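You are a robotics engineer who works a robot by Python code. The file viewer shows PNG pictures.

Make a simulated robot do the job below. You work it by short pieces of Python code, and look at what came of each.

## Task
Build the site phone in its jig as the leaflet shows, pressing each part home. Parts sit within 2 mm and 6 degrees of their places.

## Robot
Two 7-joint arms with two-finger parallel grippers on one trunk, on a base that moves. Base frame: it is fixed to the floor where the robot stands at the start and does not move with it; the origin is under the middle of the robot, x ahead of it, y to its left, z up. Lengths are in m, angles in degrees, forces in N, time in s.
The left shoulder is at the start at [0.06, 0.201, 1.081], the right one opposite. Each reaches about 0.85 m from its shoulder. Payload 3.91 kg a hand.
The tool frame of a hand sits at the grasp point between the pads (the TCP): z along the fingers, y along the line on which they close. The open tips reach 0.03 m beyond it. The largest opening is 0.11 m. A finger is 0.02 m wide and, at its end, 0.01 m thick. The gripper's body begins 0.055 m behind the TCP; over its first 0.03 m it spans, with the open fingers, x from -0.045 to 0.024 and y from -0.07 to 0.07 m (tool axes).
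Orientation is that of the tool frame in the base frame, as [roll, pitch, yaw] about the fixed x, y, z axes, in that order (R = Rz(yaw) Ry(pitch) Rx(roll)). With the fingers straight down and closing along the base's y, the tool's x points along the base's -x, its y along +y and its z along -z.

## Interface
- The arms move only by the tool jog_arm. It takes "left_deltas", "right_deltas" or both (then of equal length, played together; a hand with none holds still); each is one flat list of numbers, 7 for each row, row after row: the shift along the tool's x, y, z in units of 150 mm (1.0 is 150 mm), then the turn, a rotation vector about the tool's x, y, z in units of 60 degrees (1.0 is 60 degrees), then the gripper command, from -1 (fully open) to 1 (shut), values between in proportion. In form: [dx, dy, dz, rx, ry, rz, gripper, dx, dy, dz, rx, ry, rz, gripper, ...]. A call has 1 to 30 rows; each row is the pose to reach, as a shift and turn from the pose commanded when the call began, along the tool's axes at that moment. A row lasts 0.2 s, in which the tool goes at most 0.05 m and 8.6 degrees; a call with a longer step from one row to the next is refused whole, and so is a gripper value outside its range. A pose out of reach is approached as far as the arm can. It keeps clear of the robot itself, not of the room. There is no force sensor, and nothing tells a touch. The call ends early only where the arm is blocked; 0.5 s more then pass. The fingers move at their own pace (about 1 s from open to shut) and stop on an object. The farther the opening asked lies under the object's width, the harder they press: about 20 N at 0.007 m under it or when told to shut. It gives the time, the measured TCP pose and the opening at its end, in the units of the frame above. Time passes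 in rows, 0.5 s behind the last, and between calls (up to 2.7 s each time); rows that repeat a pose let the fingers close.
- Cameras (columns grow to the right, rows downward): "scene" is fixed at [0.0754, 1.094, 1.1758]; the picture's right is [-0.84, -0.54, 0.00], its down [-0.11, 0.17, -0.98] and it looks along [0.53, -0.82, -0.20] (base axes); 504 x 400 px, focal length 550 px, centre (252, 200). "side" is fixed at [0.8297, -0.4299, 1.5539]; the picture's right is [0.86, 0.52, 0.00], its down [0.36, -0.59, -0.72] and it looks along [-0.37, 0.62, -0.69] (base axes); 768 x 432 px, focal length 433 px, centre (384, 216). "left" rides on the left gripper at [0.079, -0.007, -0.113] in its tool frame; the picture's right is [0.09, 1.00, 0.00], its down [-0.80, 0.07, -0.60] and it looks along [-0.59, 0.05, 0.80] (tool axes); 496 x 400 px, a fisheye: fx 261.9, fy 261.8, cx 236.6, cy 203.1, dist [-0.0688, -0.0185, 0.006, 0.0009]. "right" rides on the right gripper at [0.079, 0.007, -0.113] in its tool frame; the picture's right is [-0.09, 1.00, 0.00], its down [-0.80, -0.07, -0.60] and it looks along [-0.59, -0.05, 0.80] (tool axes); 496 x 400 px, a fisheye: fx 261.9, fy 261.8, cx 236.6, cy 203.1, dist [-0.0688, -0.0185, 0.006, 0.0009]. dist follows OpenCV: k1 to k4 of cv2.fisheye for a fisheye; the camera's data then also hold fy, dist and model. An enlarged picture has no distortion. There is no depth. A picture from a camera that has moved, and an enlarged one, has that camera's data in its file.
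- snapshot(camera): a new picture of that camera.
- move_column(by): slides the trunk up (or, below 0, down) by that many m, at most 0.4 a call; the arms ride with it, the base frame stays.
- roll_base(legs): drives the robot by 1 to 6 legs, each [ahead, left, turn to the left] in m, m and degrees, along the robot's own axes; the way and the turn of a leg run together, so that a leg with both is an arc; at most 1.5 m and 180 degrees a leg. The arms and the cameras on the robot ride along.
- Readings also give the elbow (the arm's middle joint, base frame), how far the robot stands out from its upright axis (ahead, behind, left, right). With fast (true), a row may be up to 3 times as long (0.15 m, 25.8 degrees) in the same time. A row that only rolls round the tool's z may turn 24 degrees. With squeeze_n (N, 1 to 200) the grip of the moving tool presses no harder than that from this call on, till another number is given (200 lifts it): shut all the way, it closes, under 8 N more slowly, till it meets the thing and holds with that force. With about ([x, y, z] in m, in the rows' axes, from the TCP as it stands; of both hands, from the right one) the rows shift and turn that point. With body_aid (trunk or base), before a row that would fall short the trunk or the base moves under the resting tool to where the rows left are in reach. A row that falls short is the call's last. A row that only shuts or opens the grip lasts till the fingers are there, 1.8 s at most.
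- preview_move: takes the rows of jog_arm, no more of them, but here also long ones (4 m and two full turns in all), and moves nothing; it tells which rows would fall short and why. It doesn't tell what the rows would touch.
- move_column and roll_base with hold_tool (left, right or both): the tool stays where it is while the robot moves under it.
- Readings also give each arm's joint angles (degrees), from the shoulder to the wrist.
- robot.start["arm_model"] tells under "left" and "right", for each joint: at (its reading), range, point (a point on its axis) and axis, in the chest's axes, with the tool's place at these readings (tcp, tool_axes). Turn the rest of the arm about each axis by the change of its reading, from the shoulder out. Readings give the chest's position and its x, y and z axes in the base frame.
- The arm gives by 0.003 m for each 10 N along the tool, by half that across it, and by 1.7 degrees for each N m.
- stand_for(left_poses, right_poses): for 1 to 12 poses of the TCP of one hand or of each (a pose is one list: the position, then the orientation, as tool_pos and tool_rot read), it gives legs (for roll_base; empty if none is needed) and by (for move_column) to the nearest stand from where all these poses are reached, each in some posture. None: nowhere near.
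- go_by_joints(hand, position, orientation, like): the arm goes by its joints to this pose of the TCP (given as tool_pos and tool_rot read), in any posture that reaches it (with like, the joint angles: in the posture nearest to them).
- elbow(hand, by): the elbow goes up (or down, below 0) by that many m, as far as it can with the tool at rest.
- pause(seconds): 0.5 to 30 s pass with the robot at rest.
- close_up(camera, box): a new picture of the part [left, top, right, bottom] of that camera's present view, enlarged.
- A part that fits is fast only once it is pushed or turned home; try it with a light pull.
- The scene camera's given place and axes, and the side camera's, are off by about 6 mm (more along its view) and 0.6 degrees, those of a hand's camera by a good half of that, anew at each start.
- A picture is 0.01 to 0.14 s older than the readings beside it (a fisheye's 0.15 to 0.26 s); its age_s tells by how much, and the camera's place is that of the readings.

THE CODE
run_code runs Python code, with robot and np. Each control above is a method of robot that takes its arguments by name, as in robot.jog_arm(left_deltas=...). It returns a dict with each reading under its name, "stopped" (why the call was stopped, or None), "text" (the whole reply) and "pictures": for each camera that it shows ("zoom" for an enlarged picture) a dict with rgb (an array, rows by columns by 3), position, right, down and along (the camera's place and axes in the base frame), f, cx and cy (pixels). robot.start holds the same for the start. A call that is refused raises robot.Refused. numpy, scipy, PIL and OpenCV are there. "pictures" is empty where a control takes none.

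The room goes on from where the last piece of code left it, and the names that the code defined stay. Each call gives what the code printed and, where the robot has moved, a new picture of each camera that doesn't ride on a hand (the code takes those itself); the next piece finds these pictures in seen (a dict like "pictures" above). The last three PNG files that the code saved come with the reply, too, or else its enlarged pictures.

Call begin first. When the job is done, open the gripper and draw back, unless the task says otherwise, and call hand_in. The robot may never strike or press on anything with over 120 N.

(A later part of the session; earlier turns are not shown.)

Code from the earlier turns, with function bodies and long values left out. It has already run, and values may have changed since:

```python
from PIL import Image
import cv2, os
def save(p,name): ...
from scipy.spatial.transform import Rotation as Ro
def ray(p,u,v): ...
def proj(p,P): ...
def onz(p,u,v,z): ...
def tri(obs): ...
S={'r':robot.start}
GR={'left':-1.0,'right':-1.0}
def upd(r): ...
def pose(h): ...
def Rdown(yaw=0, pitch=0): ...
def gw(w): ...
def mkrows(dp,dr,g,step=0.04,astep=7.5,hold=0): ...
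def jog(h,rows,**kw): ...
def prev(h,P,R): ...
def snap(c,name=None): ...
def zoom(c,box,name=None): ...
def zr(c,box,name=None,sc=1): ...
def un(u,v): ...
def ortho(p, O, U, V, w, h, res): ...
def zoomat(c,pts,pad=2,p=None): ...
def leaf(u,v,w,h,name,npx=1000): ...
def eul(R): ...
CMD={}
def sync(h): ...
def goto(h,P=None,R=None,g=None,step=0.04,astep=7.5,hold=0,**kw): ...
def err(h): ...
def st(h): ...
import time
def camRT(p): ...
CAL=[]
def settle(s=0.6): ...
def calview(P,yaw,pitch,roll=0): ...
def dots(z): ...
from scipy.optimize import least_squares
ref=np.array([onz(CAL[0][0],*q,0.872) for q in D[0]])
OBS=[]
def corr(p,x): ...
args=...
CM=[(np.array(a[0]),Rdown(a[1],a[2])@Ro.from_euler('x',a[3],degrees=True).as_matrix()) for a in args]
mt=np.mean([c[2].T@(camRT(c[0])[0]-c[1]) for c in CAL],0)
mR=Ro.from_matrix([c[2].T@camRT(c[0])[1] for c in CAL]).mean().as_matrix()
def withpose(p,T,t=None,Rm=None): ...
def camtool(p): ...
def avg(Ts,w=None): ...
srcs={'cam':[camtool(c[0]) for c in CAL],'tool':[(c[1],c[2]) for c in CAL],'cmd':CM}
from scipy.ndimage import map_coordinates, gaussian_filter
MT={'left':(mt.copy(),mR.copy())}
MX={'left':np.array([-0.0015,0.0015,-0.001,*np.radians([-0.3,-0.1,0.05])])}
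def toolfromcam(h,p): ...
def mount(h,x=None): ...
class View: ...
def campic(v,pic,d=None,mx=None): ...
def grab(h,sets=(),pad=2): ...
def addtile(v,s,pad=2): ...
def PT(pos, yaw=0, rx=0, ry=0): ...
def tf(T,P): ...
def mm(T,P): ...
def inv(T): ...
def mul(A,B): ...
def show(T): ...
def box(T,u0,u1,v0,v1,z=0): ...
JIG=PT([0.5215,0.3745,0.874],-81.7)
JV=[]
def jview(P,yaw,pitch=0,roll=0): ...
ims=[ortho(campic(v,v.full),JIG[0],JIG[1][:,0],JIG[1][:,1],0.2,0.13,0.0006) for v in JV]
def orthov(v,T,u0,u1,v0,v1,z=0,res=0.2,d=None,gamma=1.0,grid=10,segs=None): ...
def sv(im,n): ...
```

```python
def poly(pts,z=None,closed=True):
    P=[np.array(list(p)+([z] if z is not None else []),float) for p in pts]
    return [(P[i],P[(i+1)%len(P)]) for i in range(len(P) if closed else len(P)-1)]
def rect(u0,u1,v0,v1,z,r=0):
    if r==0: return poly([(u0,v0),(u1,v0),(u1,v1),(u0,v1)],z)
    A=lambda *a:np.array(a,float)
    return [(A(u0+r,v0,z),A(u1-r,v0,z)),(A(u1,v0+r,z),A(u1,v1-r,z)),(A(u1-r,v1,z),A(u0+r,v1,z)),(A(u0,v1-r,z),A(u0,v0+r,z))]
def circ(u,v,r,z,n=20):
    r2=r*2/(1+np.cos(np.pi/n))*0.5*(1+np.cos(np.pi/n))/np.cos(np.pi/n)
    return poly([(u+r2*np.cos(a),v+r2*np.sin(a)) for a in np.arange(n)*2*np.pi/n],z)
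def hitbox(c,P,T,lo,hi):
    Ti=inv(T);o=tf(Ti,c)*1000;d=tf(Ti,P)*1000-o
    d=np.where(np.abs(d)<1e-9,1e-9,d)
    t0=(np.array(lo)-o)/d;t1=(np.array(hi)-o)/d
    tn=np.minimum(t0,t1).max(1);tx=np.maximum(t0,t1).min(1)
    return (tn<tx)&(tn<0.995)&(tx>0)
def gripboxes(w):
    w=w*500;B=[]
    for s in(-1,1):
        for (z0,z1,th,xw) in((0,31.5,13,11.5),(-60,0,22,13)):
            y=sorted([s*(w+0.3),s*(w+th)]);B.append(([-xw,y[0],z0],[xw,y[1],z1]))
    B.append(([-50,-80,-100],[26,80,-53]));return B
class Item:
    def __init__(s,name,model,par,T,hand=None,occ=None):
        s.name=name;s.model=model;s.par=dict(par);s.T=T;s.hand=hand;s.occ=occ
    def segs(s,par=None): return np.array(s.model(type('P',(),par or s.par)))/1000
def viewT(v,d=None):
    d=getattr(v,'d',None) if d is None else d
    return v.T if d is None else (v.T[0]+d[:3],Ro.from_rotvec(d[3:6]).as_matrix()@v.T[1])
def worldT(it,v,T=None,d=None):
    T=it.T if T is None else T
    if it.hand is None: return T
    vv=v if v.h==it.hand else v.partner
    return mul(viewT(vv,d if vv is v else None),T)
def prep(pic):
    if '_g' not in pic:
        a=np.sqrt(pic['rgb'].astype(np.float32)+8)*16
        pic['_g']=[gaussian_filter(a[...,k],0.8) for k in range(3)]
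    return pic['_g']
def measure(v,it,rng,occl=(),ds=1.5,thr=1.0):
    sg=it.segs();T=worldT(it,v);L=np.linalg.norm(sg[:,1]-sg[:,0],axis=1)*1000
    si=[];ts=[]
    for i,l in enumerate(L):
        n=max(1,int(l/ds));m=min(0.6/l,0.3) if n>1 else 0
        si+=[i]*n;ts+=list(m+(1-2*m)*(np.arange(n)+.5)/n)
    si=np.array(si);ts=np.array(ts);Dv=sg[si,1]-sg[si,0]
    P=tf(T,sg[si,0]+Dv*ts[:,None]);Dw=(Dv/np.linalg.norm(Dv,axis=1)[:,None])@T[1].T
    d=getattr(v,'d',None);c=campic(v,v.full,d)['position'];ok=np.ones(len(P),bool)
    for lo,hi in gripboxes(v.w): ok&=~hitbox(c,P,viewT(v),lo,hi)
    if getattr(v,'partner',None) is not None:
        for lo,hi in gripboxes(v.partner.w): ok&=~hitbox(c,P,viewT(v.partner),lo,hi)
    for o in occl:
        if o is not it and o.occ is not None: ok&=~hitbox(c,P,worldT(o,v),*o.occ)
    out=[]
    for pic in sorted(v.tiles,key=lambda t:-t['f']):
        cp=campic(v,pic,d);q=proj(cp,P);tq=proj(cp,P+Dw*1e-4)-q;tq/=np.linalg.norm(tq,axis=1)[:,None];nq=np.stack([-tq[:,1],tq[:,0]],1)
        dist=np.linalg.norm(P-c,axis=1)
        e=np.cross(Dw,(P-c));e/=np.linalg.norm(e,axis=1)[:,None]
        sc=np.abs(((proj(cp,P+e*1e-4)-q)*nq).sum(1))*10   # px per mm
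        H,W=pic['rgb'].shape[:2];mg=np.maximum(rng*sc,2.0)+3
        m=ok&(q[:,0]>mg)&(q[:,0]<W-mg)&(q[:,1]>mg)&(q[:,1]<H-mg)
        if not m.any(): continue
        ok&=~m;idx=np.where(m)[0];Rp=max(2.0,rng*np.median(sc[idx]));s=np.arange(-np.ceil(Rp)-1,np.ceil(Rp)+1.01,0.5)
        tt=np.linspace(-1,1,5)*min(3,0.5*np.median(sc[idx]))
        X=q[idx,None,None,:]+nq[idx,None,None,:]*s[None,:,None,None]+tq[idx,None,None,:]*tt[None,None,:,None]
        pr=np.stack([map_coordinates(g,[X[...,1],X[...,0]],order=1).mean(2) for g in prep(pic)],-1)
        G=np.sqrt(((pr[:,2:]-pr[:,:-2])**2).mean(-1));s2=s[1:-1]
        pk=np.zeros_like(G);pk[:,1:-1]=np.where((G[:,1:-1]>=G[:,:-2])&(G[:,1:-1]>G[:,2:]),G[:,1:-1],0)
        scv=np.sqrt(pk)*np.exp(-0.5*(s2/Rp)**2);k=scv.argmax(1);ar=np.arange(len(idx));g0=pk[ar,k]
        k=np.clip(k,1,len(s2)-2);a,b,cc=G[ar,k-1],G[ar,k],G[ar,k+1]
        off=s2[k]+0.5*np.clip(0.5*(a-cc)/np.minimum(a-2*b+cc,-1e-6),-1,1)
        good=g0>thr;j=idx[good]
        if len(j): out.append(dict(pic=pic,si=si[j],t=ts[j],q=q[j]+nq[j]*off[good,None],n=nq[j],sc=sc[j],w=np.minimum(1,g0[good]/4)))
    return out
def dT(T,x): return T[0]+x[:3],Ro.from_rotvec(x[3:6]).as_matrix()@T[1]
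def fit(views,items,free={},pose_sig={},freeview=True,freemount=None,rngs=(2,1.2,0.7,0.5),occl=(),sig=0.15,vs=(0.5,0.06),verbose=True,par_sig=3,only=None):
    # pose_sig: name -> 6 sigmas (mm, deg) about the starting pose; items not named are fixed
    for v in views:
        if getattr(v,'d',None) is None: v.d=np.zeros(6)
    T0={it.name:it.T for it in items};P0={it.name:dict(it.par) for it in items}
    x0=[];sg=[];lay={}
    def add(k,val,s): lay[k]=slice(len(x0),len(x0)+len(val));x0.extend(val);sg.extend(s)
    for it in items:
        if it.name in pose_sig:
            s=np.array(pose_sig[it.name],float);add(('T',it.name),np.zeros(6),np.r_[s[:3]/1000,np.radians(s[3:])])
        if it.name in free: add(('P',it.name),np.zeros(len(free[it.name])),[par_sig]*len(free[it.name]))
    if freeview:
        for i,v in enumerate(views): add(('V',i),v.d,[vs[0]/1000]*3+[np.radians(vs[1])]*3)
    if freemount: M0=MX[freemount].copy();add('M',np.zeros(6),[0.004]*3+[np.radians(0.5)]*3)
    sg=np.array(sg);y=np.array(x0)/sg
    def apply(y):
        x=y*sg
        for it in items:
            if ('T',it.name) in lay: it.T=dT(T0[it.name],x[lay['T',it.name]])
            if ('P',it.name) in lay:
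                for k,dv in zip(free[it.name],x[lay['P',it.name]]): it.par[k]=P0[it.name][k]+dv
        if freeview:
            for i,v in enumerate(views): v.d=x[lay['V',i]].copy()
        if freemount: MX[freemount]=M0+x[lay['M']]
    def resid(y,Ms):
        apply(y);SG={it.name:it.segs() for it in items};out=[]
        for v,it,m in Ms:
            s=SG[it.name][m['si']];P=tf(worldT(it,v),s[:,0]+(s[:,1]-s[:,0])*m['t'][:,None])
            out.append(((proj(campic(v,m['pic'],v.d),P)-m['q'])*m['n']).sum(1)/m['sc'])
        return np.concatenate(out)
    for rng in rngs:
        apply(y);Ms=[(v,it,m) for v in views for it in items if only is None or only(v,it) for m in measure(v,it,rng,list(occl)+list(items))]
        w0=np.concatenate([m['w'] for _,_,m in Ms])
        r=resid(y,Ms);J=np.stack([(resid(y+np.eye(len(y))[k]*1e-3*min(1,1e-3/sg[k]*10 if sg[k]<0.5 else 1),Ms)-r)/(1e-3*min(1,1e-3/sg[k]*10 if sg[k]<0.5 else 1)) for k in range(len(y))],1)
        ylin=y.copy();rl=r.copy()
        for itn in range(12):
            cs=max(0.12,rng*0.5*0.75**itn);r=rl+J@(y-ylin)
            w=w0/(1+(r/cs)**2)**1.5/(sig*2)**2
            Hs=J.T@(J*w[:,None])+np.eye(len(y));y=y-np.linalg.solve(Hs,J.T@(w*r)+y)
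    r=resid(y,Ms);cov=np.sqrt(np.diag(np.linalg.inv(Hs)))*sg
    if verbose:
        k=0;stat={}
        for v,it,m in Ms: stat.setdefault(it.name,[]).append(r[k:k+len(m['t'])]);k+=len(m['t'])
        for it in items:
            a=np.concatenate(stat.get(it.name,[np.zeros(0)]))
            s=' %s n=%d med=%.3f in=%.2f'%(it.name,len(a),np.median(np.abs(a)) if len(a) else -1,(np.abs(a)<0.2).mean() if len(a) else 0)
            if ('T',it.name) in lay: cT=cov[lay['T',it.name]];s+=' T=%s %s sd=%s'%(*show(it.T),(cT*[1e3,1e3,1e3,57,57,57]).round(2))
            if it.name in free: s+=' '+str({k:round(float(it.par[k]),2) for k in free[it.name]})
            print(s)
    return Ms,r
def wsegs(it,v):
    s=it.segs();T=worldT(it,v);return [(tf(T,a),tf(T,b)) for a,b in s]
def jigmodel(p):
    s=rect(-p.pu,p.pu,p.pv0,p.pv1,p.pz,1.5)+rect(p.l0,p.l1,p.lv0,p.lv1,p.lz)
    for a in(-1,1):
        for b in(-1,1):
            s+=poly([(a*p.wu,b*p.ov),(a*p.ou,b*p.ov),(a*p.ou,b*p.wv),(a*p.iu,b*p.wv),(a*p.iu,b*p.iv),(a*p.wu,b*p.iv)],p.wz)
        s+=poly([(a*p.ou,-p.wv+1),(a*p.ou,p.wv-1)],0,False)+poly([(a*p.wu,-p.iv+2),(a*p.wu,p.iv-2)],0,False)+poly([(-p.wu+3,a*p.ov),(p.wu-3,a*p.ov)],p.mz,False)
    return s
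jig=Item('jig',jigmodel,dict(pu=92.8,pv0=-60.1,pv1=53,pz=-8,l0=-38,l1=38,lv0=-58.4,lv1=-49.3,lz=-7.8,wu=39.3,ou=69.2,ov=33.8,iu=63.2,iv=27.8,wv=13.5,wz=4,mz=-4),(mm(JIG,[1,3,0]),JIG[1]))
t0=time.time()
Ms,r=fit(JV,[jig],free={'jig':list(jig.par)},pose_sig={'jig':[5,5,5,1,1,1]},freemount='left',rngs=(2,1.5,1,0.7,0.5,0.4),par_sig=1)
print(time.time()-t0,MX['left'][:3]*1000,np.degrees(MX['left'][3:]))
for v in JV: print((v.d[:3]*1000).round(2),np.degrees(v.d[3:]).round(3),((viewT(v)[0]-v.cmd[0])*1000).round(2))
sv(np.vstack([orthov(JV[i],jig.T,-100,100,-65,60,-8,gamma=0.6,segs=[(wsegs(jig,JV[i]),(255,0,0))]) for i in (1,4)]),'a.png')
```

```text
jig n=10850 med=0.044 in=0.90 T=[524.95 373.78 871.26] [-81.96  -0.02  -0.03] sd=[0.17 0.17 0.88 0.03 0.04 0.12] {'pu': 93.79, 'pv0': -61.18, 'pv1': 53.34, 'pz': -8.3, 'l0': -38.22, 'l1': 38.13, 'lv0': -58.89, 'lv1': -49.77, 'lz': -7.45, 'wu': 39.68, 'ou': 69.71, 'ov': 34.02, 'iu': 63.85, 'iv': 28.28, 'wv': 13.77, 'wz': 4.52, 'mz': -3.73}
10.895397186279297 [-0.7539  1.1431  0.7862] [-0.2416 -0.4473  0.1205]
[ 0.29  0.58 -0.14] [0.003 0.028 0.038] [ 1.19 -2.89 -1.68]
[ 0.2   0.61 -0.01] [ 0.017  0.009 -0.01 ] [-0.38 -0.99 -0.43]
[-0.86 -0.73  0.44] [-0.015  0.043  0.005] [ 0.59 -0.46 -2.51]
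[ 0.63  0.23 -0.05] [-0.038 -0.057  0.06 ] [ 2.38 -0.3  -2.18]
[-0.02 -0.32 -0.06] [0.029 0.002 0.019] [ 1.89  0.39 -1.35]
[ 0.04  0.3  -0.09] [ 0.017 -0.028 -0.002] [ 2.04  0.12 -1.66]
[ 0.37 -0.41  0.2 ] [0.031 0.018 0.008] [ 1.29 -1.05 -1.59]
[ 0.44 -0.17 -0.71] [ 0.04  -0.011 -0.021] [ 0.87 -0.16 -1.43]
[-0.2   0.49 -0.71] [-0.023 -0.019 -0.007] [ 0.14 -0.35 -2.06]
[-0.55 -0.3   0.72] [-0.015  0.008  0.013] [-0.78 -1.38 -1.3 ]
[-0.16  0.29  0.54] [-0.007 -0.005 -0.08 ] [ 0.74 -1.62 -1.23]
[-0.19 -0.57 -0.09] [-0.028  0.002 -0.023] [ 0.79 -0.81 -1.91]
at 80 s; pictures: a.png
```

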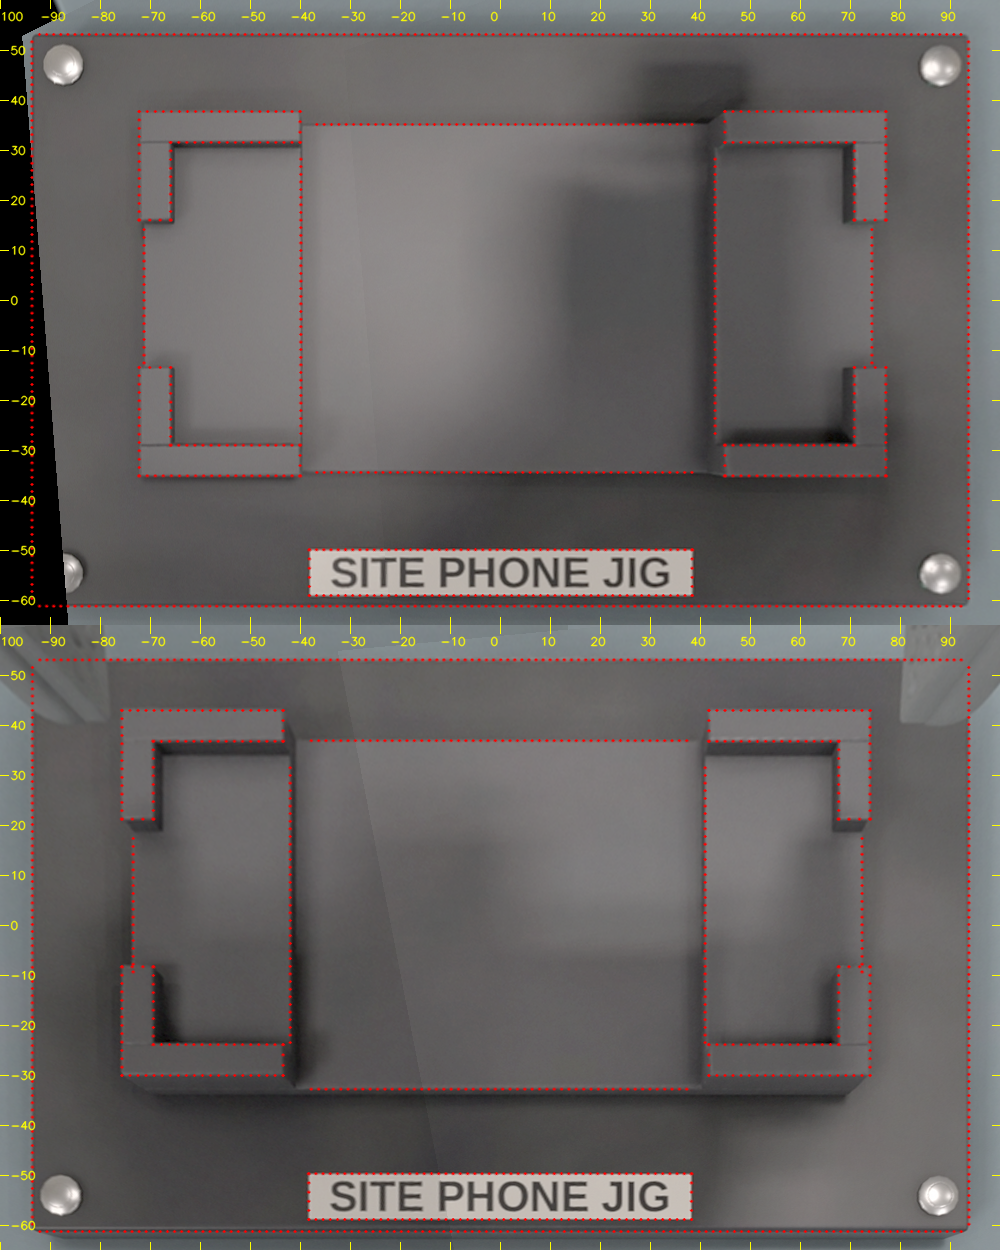

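```python
goto('left',[0.55,0.10,1.02],Rdown(8),hold=1)
FV=[]
def grip(h,w,**kw):
    g=gw(w) if w>0 else 1.0
    GR[h]=g; r=jog(h,[[0,0,0,0,0,0,g]],**kw); r=jog(h,[[0,0,0,0,0,0,g]]*2,**kw); return r[h+'_grip_width']
for w in (0.11,0.06,0.02,0):
    print(grip('left',w));settle()
    v=grab('left');ww=v.w*500
    for s in (-1,1): addtile(v,mm(v.T,[[x,s*y,z] for x in(-12,12) for y in(ww-3,ww+16) for z in(0,32)]))
    FV.append(v)
def drawtool(v,pic,segs,sc=1):
    im=cv2.resize(pic['rgb'].astype(np.uint8),None,fx=sc,fy=sc,interpolation=cv2.INTER_CUBIC);im=(255*(im/255.)**0.6).astype(np.uint8)
    cp=campic(v,pic,getattr(v,'d',None))
    for A,B in segs:
        q=proj(cp,np.linspace(A,B,2));n=max(2,int(np.linalg.norm(q[0]-q[1])*sc/8))
        for x,y in (proj(cp,np.linspace(A,B,min(n,500)))+0.5)*sc-0.5:
            if abs(x)<5000 and abs(y)<5000: cv2.circle(im,(int(x*16),int(y*16)),14,(255,0,0),-1,cv2.LINE_AA,4)
    return im
def fsegs(v):
    ww=v.w*500;s=[]
    for k in(-1,1): s+=poly([(10,k*ww,10),(10,k*ww,30),(-10,k*ww,30),(-10,k*ww,10)],None,False)+poly([(10,k*ww,30),(10,k*(ww+10),30),(10,k*(ww+10),20)],None,False)
    return [(mm(viewT(v),a),mm(viewT(v),b)) for a,b in s]
sv(np.vstack([np.hstack([drawtool(v,t,fsegs(v)) for t in v.tiles]) for v in FV[:2]]),'a.png')
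sv(np.vstack([np.hstack([drawtool(v,t,fsegs(v)) for t in v.tiles]) for v in FV[2:]]),'b.png')
```

```text
0.11
0.0604
0.0203
0.0001
at 92 s; pictures: scene, side, a.png, b.png
```

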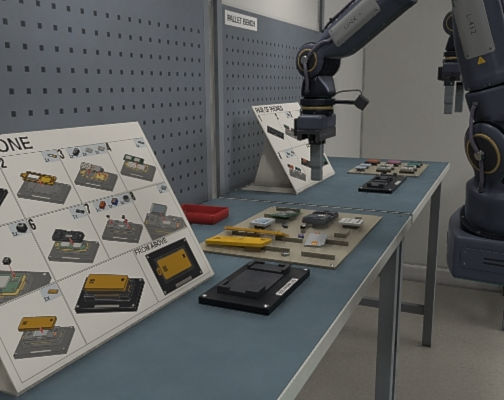

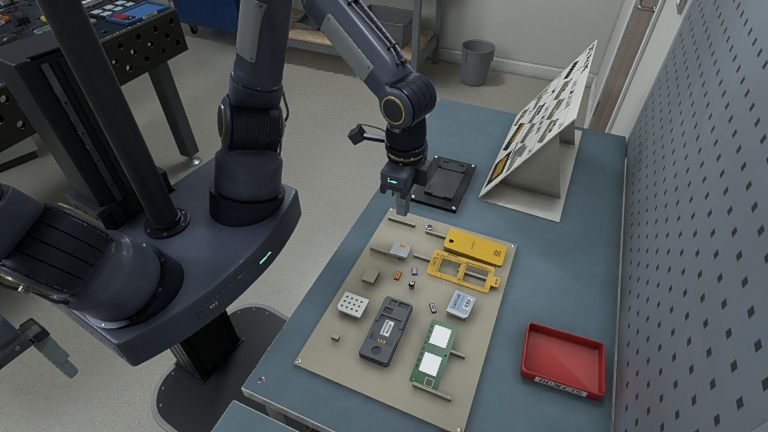

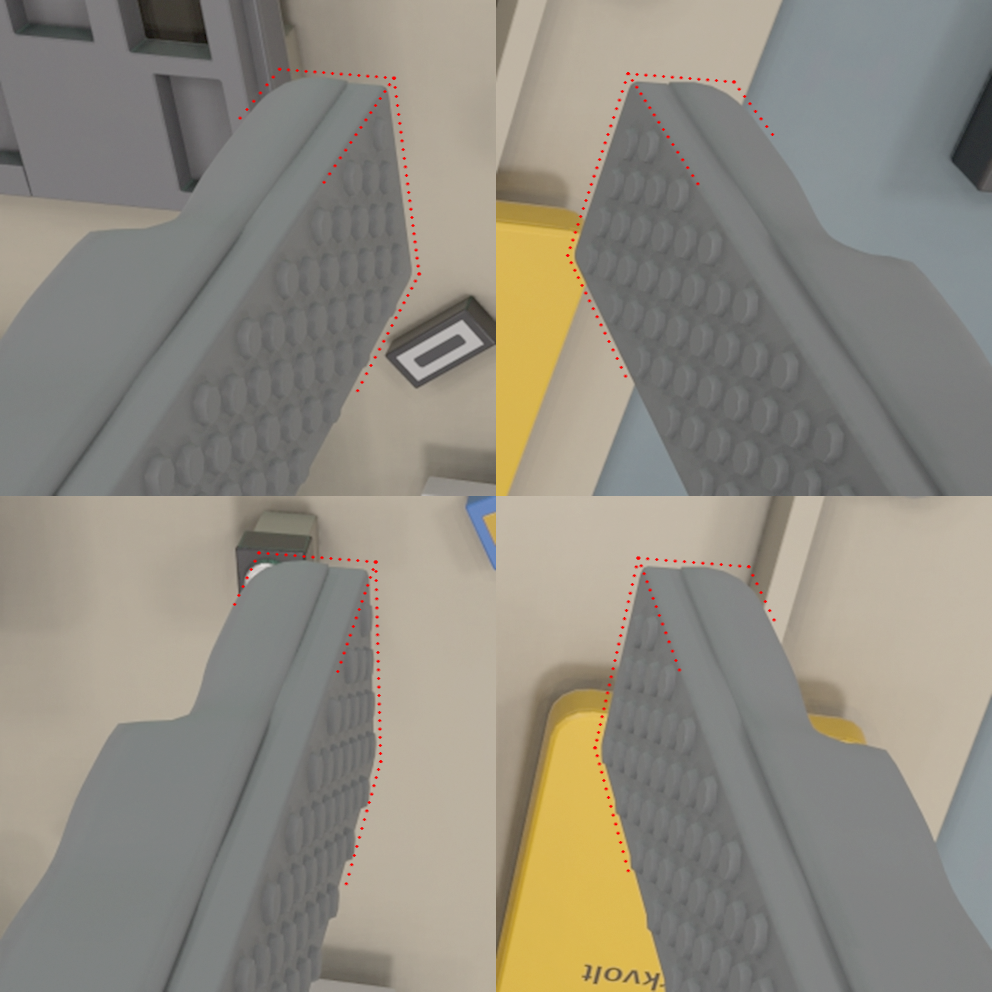

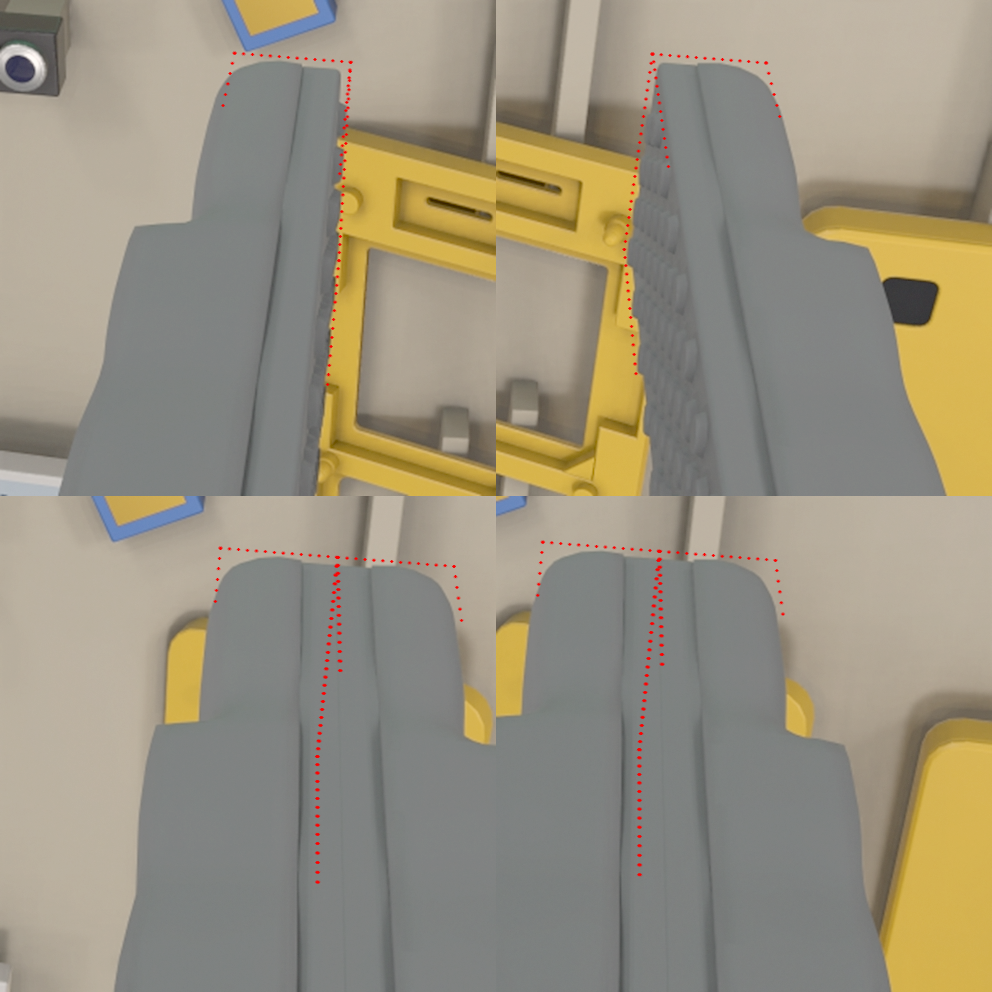

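```python
def toolray(v,pic,u,w):
    o,d=ray(campic(v,pic),u,w);Ti=inv(v.T);return tf(Ti,o)*1000,Ti[1]@d
for nm,ob in {'L near':[(0,0,387,87),(1,0,367,75),(2,0,339,70)],'R near':[(0,1,135,84),(1,1,148,72),(2,1,163,63)],'far':[(0,0,414,272)],'farR':[(0,1,78,256)]}.items():
    A=np.zeros((3,3));b=np.zeros(3)
    for i,k,u,w in ob:
        o,d=toolray(FV[i],FV[i].tiles[k],u,w);o=o-[0,(2*k-1)*FV[i].w*500,0];M=np.eye(3)-np.outer(d,d);A+=M;b+=M@o
    if len(ob)>1: print(nm,np.linalg.solve(A,b))
    else: print(nm,o+d*(29.7-o[2])/d[2])
grip('left',0.11)
TV=[]
FR=PT([0.6764,0.1259,0.872],188);CV=PT([0.6725,0.2055,0.872],188)
def look(P,yaw,pitch=0,roll=0,sets=(),h='left'):
    goto(h,P,Rdown(yaw,pitch)@Ro.from_euler('x',roll,degrees=True).as_matrix(),hold=2);settle()
    return grab(h,sets)
sets=[box(FR,-82,5,-35,35),box(FR,-5,70,-35,35),box(CV,-70,5,-35,35),box(CV,-5,70,-35,35)]
for a in [([0.69,0.17,0.96],8,0),([0.66,0.16,0.95],8,15),([0.67,0.15,0.96],70,0),([0.68,0.15,0.96],-60,0),([0.72,0.14,0.98],8,-12)]:
    TV.append(look(*a,sets=sets));st('left')
sv(np.vstack([np.hstack([orthov(v,T,-85,70,-35,35,res=0.25) for T in (FR,CV)]) for v in TV[:4]]),'a.png')
```

```text
L near [ 8.7256 -0.9105 30.7559]
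R near [ 8.8702  0.8059 30.3802]
far [-9.694  -0.3322 29.7   ]
farR [-9.8791  0.5682 29.7   ]
left [0.6919, 0.1688, 0.9581] [179.8, 0.0, -171.7] w 0.1101 err [ 1.9 -1.2 -1.9] [0.2  0.03 0.3 ] q [-11.4, 43.2, -29.0, 79.0, -0.4, 57.9, -1.5] t 96.2
left [0.6624, 0.1602, 0.9484] [-179.7, 14.7, -171.7] w 0.1101 err [ 2.4  0.2 -1.6] [-0.33  0.26  0.22] q [-17.1, 34.5, -31.7, 100.0, -3.6, 31.6, 1.4] t 97.6
left [0.6697, 0.1488, 0.9578] [179.9, -0.1, -109.9] w 0.1101 err [-0.3 -1.2 -2.2] [-0.06  0.13  0.1 ] q [-24.5, 45.7, -46.4, 84.8, 13.9, 56.7, 52.2] t 100.6
left [0.681, 0.1501, 0.9589] [-179.7, 0.0, 120.0] w 0.1101 err [ 1.   0.1 -1.1] [-0.15  0.26 -0.  ] q [-4.9, 39.8, -14.4, 82.1, -12.6, 57.7, -59.3] t 105.3
left [0.721, 0.1398, 0.9781] [-180.0, -12.1, -172.0] w 0.1101 err [ 1.  -0.2 -1.9] [-0.01  0.1  -0.  ] q [-9.4, 53.6, -26.7, 56.9, 1.7, 82.3, 0.8] t 108.6
at 109 s; pictures: scene, side, a.png
```

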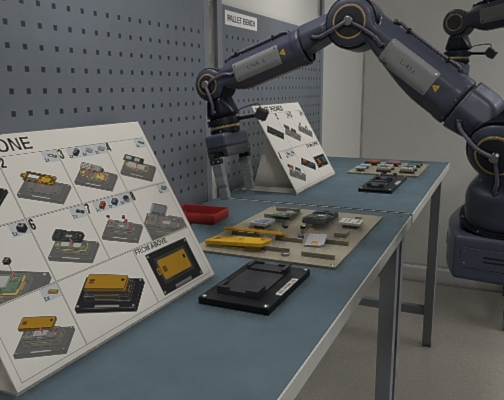

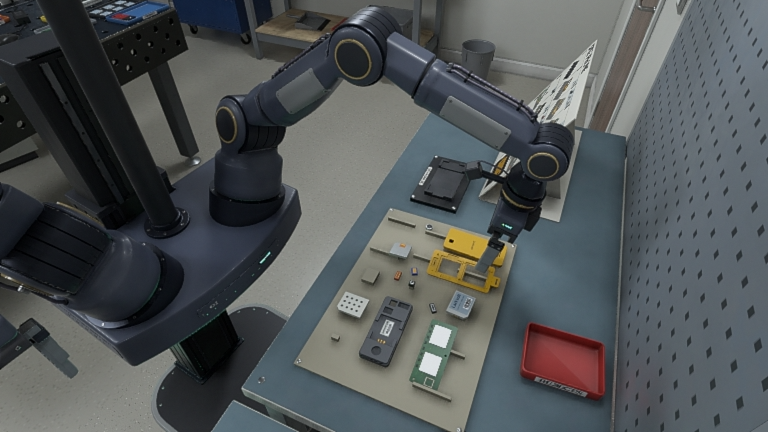

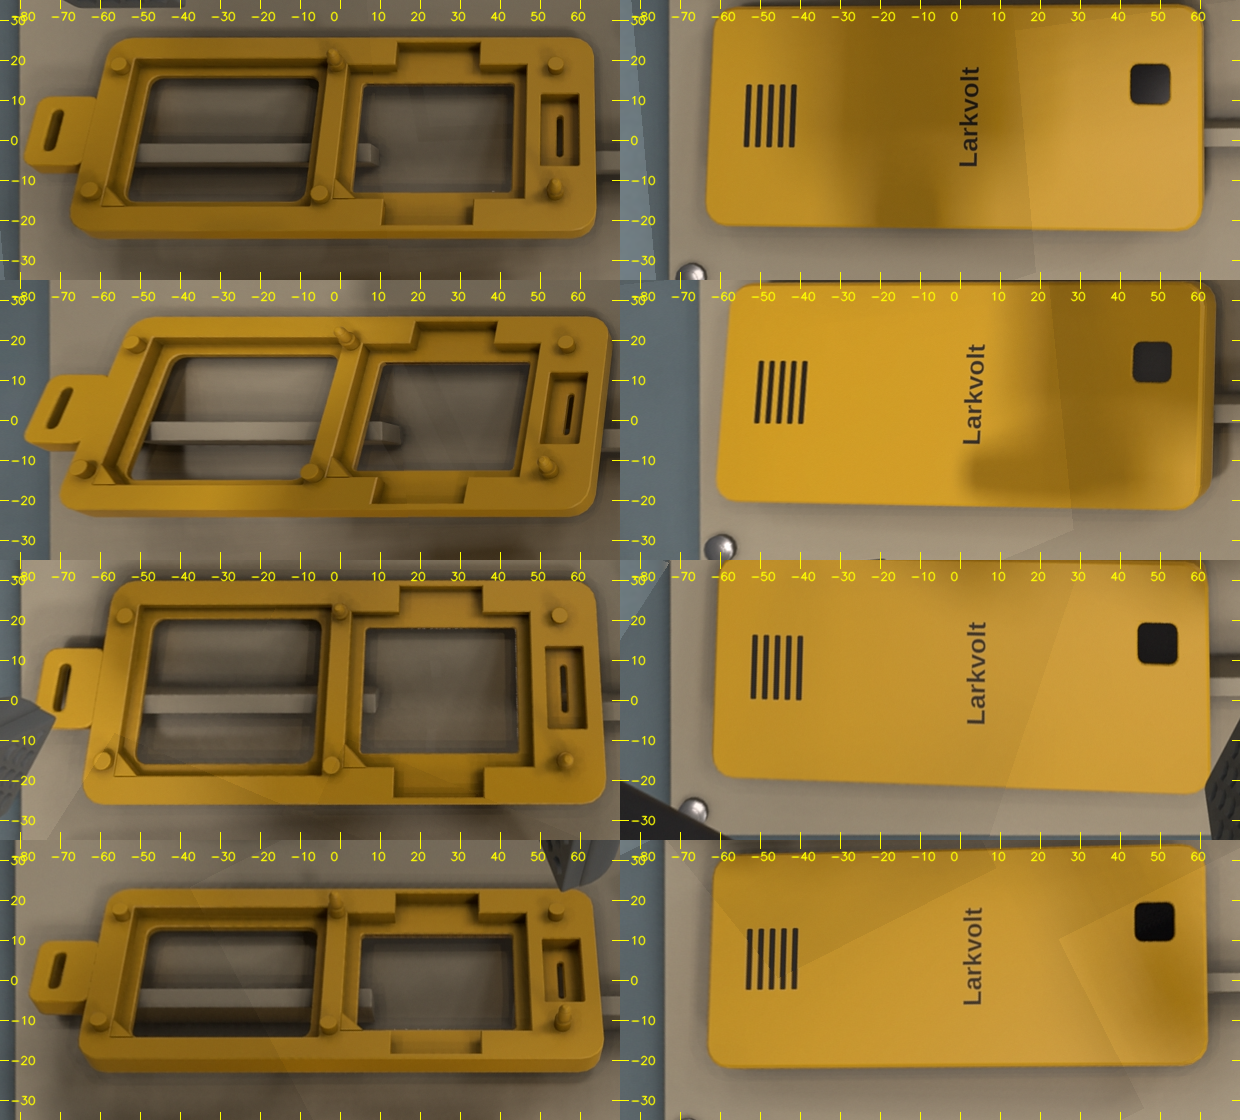

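```python
def trio(obs):
    A=np.zeros((3,3));b=np.zeros(3);rs=[]
    for v,X in obs:
        o=campic(v,v.full,getattr(v,'d',None))['position'];d=X-o;d/=np.linalg.norm(d);M=np.eye(3)-np.outer(d,d);A+=M;b+=M@o;rs.append((o,d))
    X=np.linalg.solve(A,b);print(X,[round(float(np.linalg.norm(np.cross(X-o,d)))*1000,2) for o,d in rs]);return X
def oo(T,x,y,x0=0): return TV[y//280],mm(T,[-85+(x-x0)*.25,35-(y%280)*.25,0])
Q=[trio([oo(FR,*p) for p in ps]) for ps in [[(132,59),(137,605),(134,907)],[(102,206),(115,776),(109,1037)],[(527,65),(532,613),(528,913)],[(524,198),(534,767),(531,1030)]]]
def frame_from(pts,uvec):
    pts=np.array(pts);c=pts.mean(0);n=np.linalg.svd(pts-c)[2][2];n*=np.sign(n[2]);u=uvec-n*(n@uvec);u/=np.linalg.norm(u)
    return c,np.stack([u,np.cross(n,u),n],1)
T=frame_from(Q,Q[2]+Q[3]-Q[0]-Q[1]);T=(mm(T,[2,0,0]),T[1]);print(show(T));FR2=T
sv(np.vstack([orthov(TV[i],FR2,-82,70,-32,32,res=0.125,gamma=0.8,grid=5) for i in (2,0)]),'a.png')
for i in (2,0): print(tf(inv(FR2),campic(TV[i],TV[i].full)['position'])*1000)
```

```text
[0.7338 0.1113 0.8645] [1.19, 0.92, 0.29]
[0.7279 0.1503 0.8791] [0.87, 1.18, 0.31]
[0.6322 0.0989 0.8652] [1.11, 1.03, 0.2]
[0.6276 0.1341 0.8783] [0.84, 0.87, 0.07]
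(array([678.39, 123.36, 871.78]), array([-171.94,    0.02,  -20.28]))
[ 33.6413 -26.9102 203.2615]
[  57.4444 -102.2098  174.6847]
at 109 s; pictures: a.png
```

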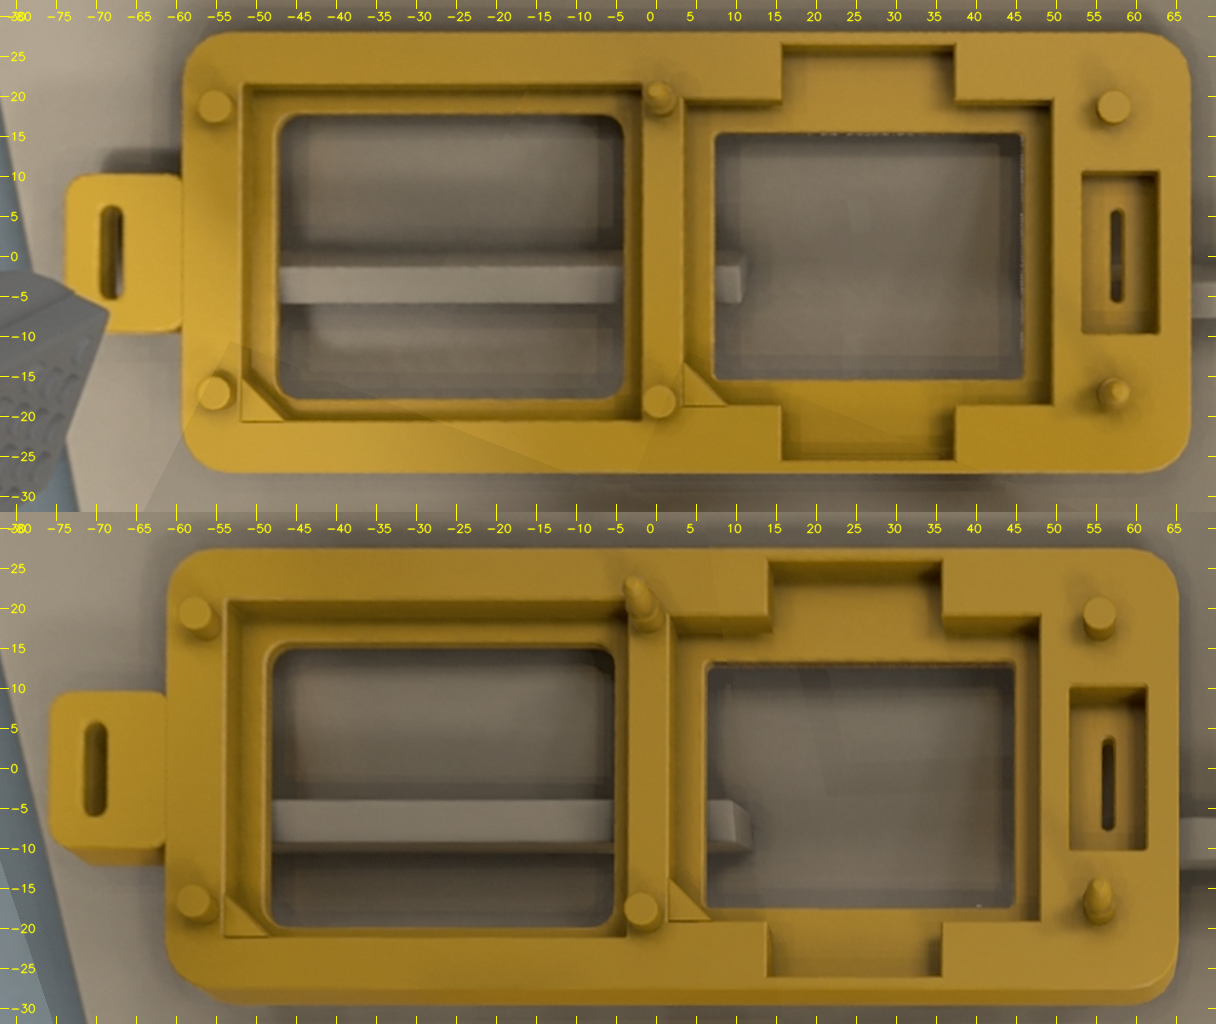

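```python
def _segs(s,par=None):
    L=s.model(type('P',(),par or s.par));s.nrm=np.array([x[2] if len(x)>2 else (0,0,0) for x in L],float)
    return np.array([x[:2] for x in L])/1000
Item.segs=_segs
def sided(segs,sign=1):
    # edges of a CCW outline, only seen when the wall's outer (sign 1) or inner (-1) side faces the camera
    out=[]
    for A,B in segs:
        d=B-A;n=np.array([d[1],-d[0],0.])*sign;out.append((A,B,n/np.linalg.norm(n)))
    return out
_measure=measure
def measure(v,it,rng,occl=(),**k):
    out=_measure(v,it,rng,occl,**k);sg=it.segs();c=tf(inv(worldT(it,v)),campic(v,v.full,getattr(v,'d',None))['position'])
    dv=c-sg.mean(1);dv/=np.linalg.norm(dv,axis=1)[:,None]
    vis=(np.abs(it.nrm).sum(1)==0)|((dv*it.nrm).sum(1)>0.12);res=[]
    for m in out:
        kp=vis[m['si']]
        if kp.any(): res.append({a:(b if a=='pic' else b[kp]) for a,b in m.items()})
    return res
def wsegs(it,v):
    sg=it.segs();T=worldT(it,v);c=tf(inv(T),campic(v,v.full,getattr(v,'d',None))['position'])
    dv=c-sg.mean(1);dv/=np.linalg.norm(dv,axis=1)[:,None];vis=(np.abs(it.nrm).sum(1)==0)|((dv*it.nrm).sum(1)>0.12)
    return [(tf(T,a),tf(T,b)) for a,b in sg[vis]]
def framemodel(p):
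    s=rect(-p.L,p.L,-p.W,p.W,-p.e,6)[:3]+sided(rect(-p.L,p.L,-p.W,p.W,-p.t,6)[:3])
    s+=rect(p.k0,p.k1,-p.kv,p.kv,0,0.01)[1:3]+poly([(p.k0,p.kv),(p.k0,-p.kv+6)],0,False)+poly([(p.k0+6,-p.kv),(p.k1,-p.kv)],0,False)
    s+=poly([(p.d0+6,-p.dv),(p.n0,-p.dv),(p.n0,-p.nv),(p.n1,-p.nv),(p.n1,-p.dv),(p.d1,-p.dv),(p.d1,p.dv),(p.n1,p.dv),(p.n1,p.nv),(p.n0,p.nv),(p.n0,p.dv),(p.d0,p.dv),(p.d0,-p.dv+6)],0,False)
    s+=rect(p.e0,p.e1,-p.ev,p.ev,0)
    s+=sided(rect(p.w0,p.w1,-p.wv,p.wv,p.kz,3),-1)+sided(rect(p.x0,p.x1,-p.xv,p.xv,p.dz,1),-1)
    for u,v in[(p.b0,18),(p.b0,-18),(p.b1,-19),(p.b2,18)]: s+=circ(u,v*p.bs/18,p.br,p.bz,10)
    s+=rect(p.tu,-60,-p.tv,p.tv,p.tz,2.5)[3:]+poly([(-75,p.tv),(-65,p.tv)],p.tz,False)+poly([(-75,-p.tv),(-65,-p.tv)],p.tz,False)
    return s
frame=Item('frame',framemodel,dict(L=63,W=27.45,e=0.1,t=5.5,k0=-55.5,k1=-5.5,kv=21.05,d0=-0.25,d1=45.9,dv=19.1,n0=11.9,n1=33.6,nv=26,e0=49.5,e1=59.25,ev=10.15,w0=-51.5,w1=-8.5,wv=17.8,kz=-3.5,x0=3.5,x1=42.3,xv=15.5,dz=-3.5,b0=-59,b1=-3.4,b2=53.5,bs=18,br=2,bz=1.5,tu=-77.6,tv=10,tz=0),(mm(FR2,[3,0.2,-0.3]),FR2[1]),occ=([-63,-27.5,-6],[63,27.5,0]))
Ms,r=fit(TV,[frame],pose_sig={'frame':[3,3,3,2,2,2]},rngs=(2,1.5,1))
Ms,r=fit(TV,[frame],free={'frame':list(frame.par)},pose_sig={'frame':[3,3,3,2,2,2]},rngs=(1.2,1,0.7,0.5,0.4),par_sig=1)
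for v in TV: print((v.d[:3]*1000).round(2),np.degrees(v.d[3:]).round(3))
sv(np.vstack([orthov(TV[i],frame.T,-82,70,-32,32,res=0.125,gamma=0.8,grid=5,segs=[(wsegs(frame,TV[i]),(255,0,0))]) for i in (1,3)]),'a.png')
```

```text
frame n=3286 med=0.081 in=0.77 T=[675.58 122.64 872.19] [-171.97   -0.07  -20.27] sd=[0.23 0.23 0.23 0.06 0.06 0.03]
 frame n=3290 med=0.024 in=0.99 T=[675.69 122.67 871.5 ] [-171.97   -0.03  -20.73] sd=[0.36 0.24 0.63 0.09 0.07 0.03] {'L': 63.28, 'W': 27.66, 'e': -0.07, 't': 4.55, 'k0': -55.67, 'k1': -5.44, 'kv': 21.18, 'd0': -0.34, 'd1': 45.97, 'dv': 19.2, 'n0': 11.91, 'n1': 33.72, 'nv': 26.12, 'e0': 49.53, 'e1': 59.32, 'ev': 10.29, 'w0': -52.63, 'w1': -8.5, 'wv': 18.18, 'kz': -3.33, 'x0': 3.11, 'x1': 42.53, 'xv': 15.83, 'dz': -3.45, 'b0': -58.11, 'b1': -2.93, 'b2': 53.41, 'bs': 17.8, 'br': 1.91, 'bz': 2.43, 'tu': -77.98, 'tv': 9.83, 'tz': -0.13}
[-0.64 -0.47 -0.57] [-0.02   0.015 -0.016]
[ 0.33  0.15 -0.33] [ 0.028 -0.021 -0.014]
[0.82 0.14 0.47] [ 0.    -0.014 -0.022]
[ 0.11 -0.32 -0.25] [-0.021  0.006  0.017]
[-0.62  0.5   0.7 ] [0.02  0.024 0.032]
at 109 s; pictures: a.png
```

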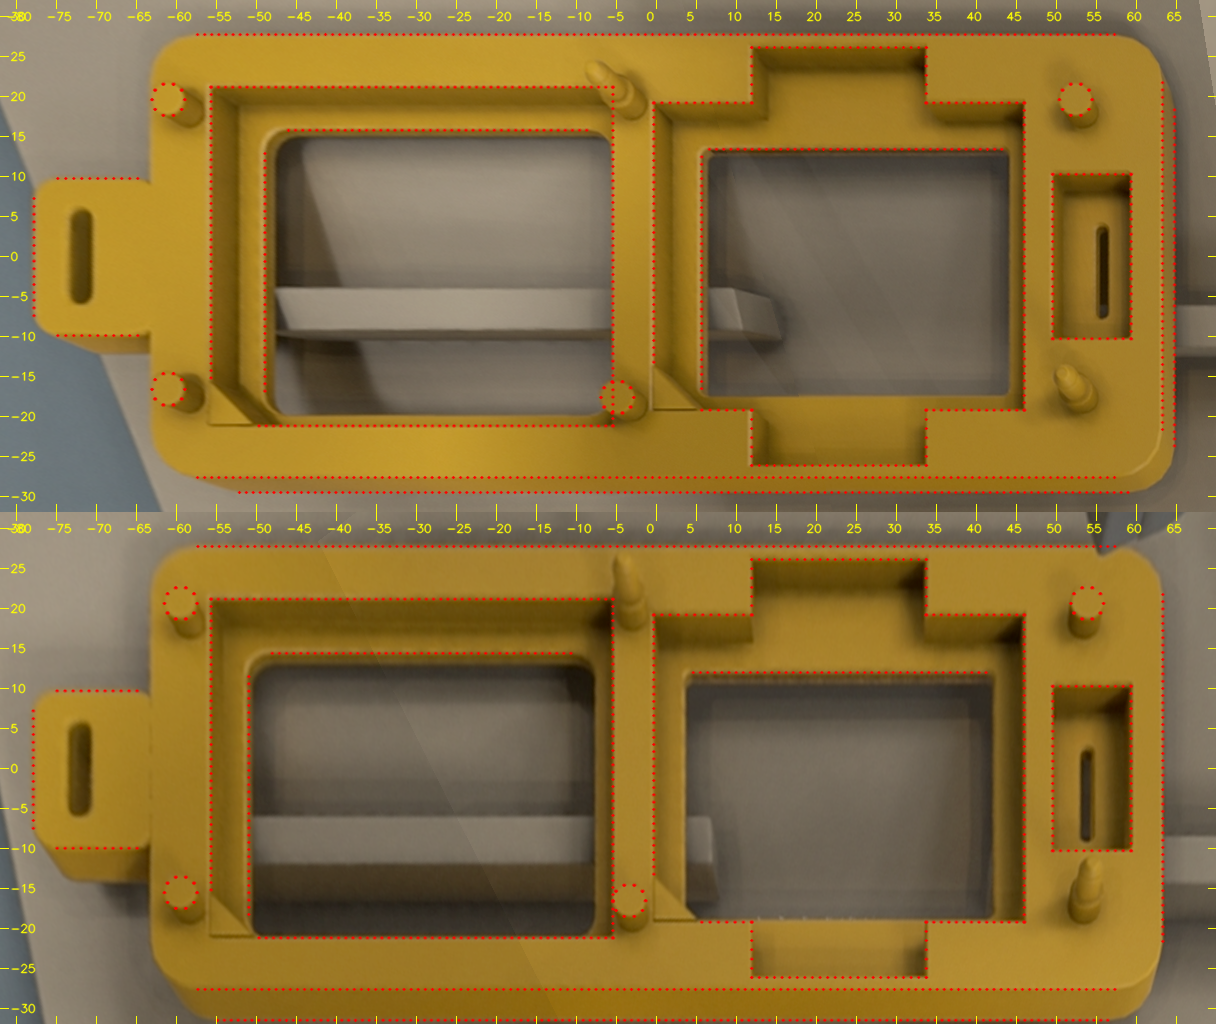

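```python
_gb=gripboxes
def gripboxes(w): return [] if w is None else _gb(w)
FD={}
for c in('scene','side'): MT[c]=(np.zeros(3),np.eye(3));MX[c]=np.zeros(6);FD[c]=np.zeros(6)
SZ={'left':(496,400),'right':(496,400),'scene':(504,400),'side':(768,432)}
def addtile(v,s,pad=2):
    q=proj(campic(v,v.full,getattr(v,'d',None)),s);lo=q.min(0)-pad;hi=q.max(0)+pad
    c=(lo+hi)/2;hw=np.maximum((hi-lo)/2,20);lo=np.maximum(c-hw,0);hi=np.minimum(c+hw,SZ[v.h])
    if (hi-lo).min()<8: return None
    z=zoom(v.h,[*lo,*hi]);v.tiles.append(z);return z
FT={}
def fixed(c,sets=(),partner=None):
    v=View();v.h=c;v.full=snap(c)
    if c not in FT:
        p,Rc=camRT(v.full);U_,_,Vt=np.linalg.svd(Rc);FT[c]=(p,U_@Vt)
    v.T=FT[c];v.w=None;v.tiles=[];v.partner=partner;v.d=np.zeros(6)
    for s in sets: addtile(v,s)
    return v
goto('left',[0.60,0.0,1.08],Rdown(-40),hold=2);settle()
js=[box(jig.T,-97,5,-64,58,-8),box(jig.T,-5,97,-64,58,-8)];fs=[box(frame.T,-85,70,-35,35)]
VS=fixed('scene',js+fs);VD=fixed('side',js+fs)
def drawv(v,k,items,sc=1,gamma=0.6):
    return drawtool(v,v.tiles[k],[s for it in items for s in wsegs(it,v)],sc)
sv(np.hstack([drawv(VS,0,[jig]),drawv(VS,2,[frame])]),'a.png')
sv(np.vstack([drawv(VD,0,[jig]),drawv(VD,2,[frame])]),'b.png')
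print([t['f'] for t in VS.tiles+VD.tiles])
```

```text
[2688.8, 2946.2, 3377.4, 4680.4, 4457.5, 3173.1]
at 111 s; pictures: scene, side, a.png, b.png
```

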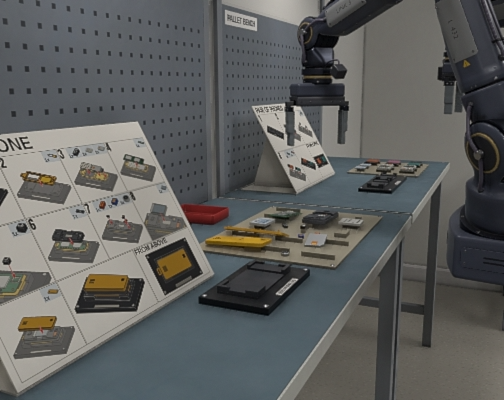

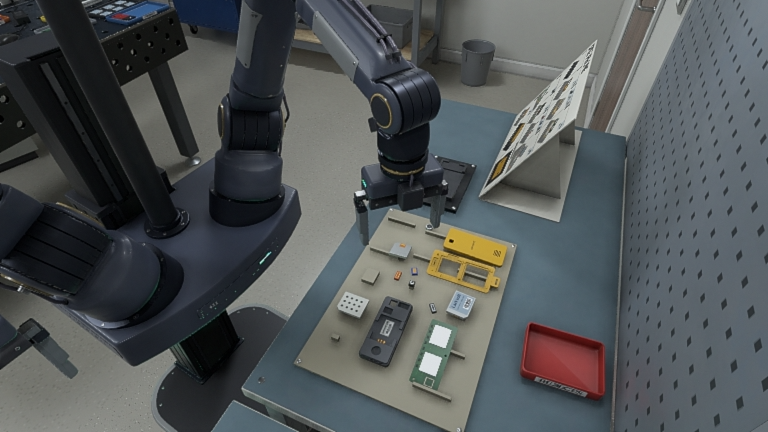

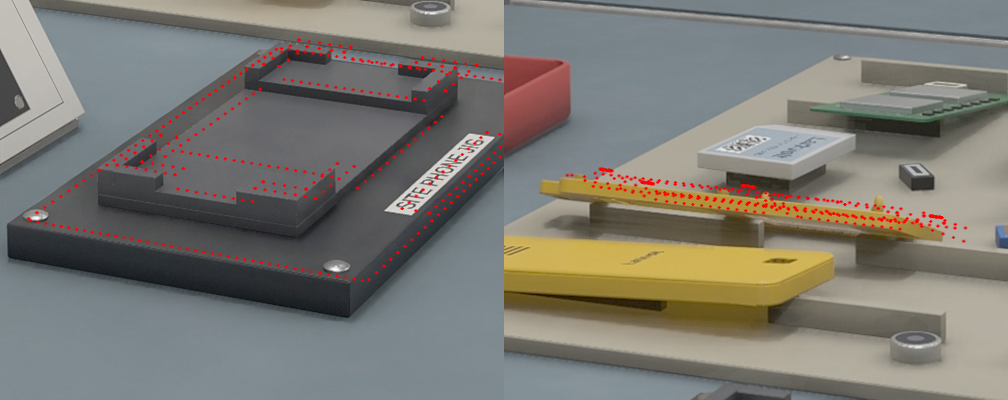

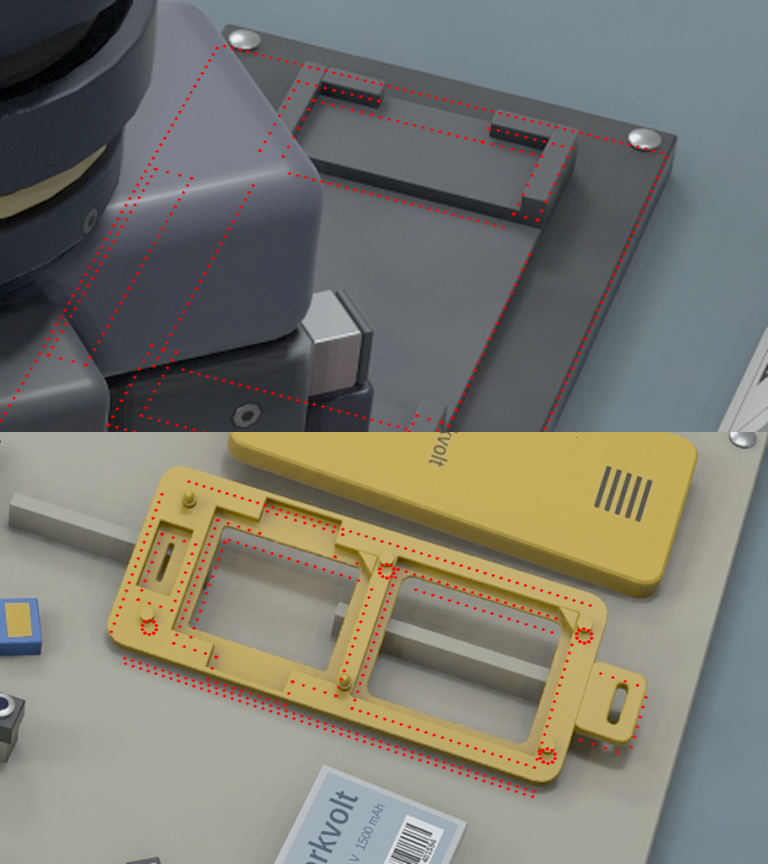

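```python
BD=PT([0.7098,-0.0634,0.868],-82);MF=PT([0.6146,-0.0673,0.87],98);BT=PT([0.7068,0.0544,0.872],98)
sets=[box(BD,-70,5,-32,32),box(BD,-5,70,-32,32),box(MF,-72,5,-35,35),box(MF,-5,72,-35,35)]
UV=[]
UV.append(look([0.66,-0.11,0.97],-82,0,sets=sets));st('left')
VS=fixed('scene',js+fs);VD=fixed('side',js+fs)
def nudge(v,k,dx,dy):
    f=v.tiles[k]['f'];R=v.T[1]@Ro.from_rotvec([dy/f,-dx/f,0]).as_matrix();v.T=(v.T[0],R)
nudge(VS,0,-17,3);nudge(VD,0,6,-18)
for v,its in((VS,[jig]),(VD,[jig,frame])):
    for k in range(2):
        fit([v],its,rngs=(3,2,1.2,0.8) if k==0 else (0.8,0.5),vs=(6,0.4));print(v.d[:3]*1000,np.degrees(v.d[3:]))
        v.T=viewT(v);v.d=np.zeros(6)
    FT[v.h]=v.T
sv(np.hstack([drawv(VS,0,[jig]),drawv(VS,2,[frame])]),'a.png')
sv(np.vstack([drawv(VD,0,[jig]),drawv(VD,2,[frame])]),'b.png')
```

```text
left [0.6601, -0.1099, 0.9702] [-179.9, -0.3, 98.0] w 0.1101 err [0.1 0.1 0.2] [0.28 0.14 0.  ] q [-28.8, 50.4, -6.3, 78.0, -15.5, 61.3, -48.9] t 114.4
 jig n=908 med=0.072 in=0.72
[ 1.1551 -4.2087 -1.2721] [ 0.1485 -0.168  -0.026 ]
 jig n=829 med=0.056 in=0.79
[ 0.2082 -0.1711 -0.4191] [-0.0115 -0.0192 -0.0102]
 jig n=906 med=0.194 in=0.52
 frame n=649 med=0.086 in=0.73
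[  5.2615   2.5333 -10.0818] [0.3371 0.185  0.3437]
 jig n=875 med=0.187 in=0.53
 frame n=651 med=0.082 in=0.75
[ 0.187   0.0781 -0.2122] [0.0033 0.0153 0.0027]
at 114 s; pictures: scene, side, a.png, b.png
```

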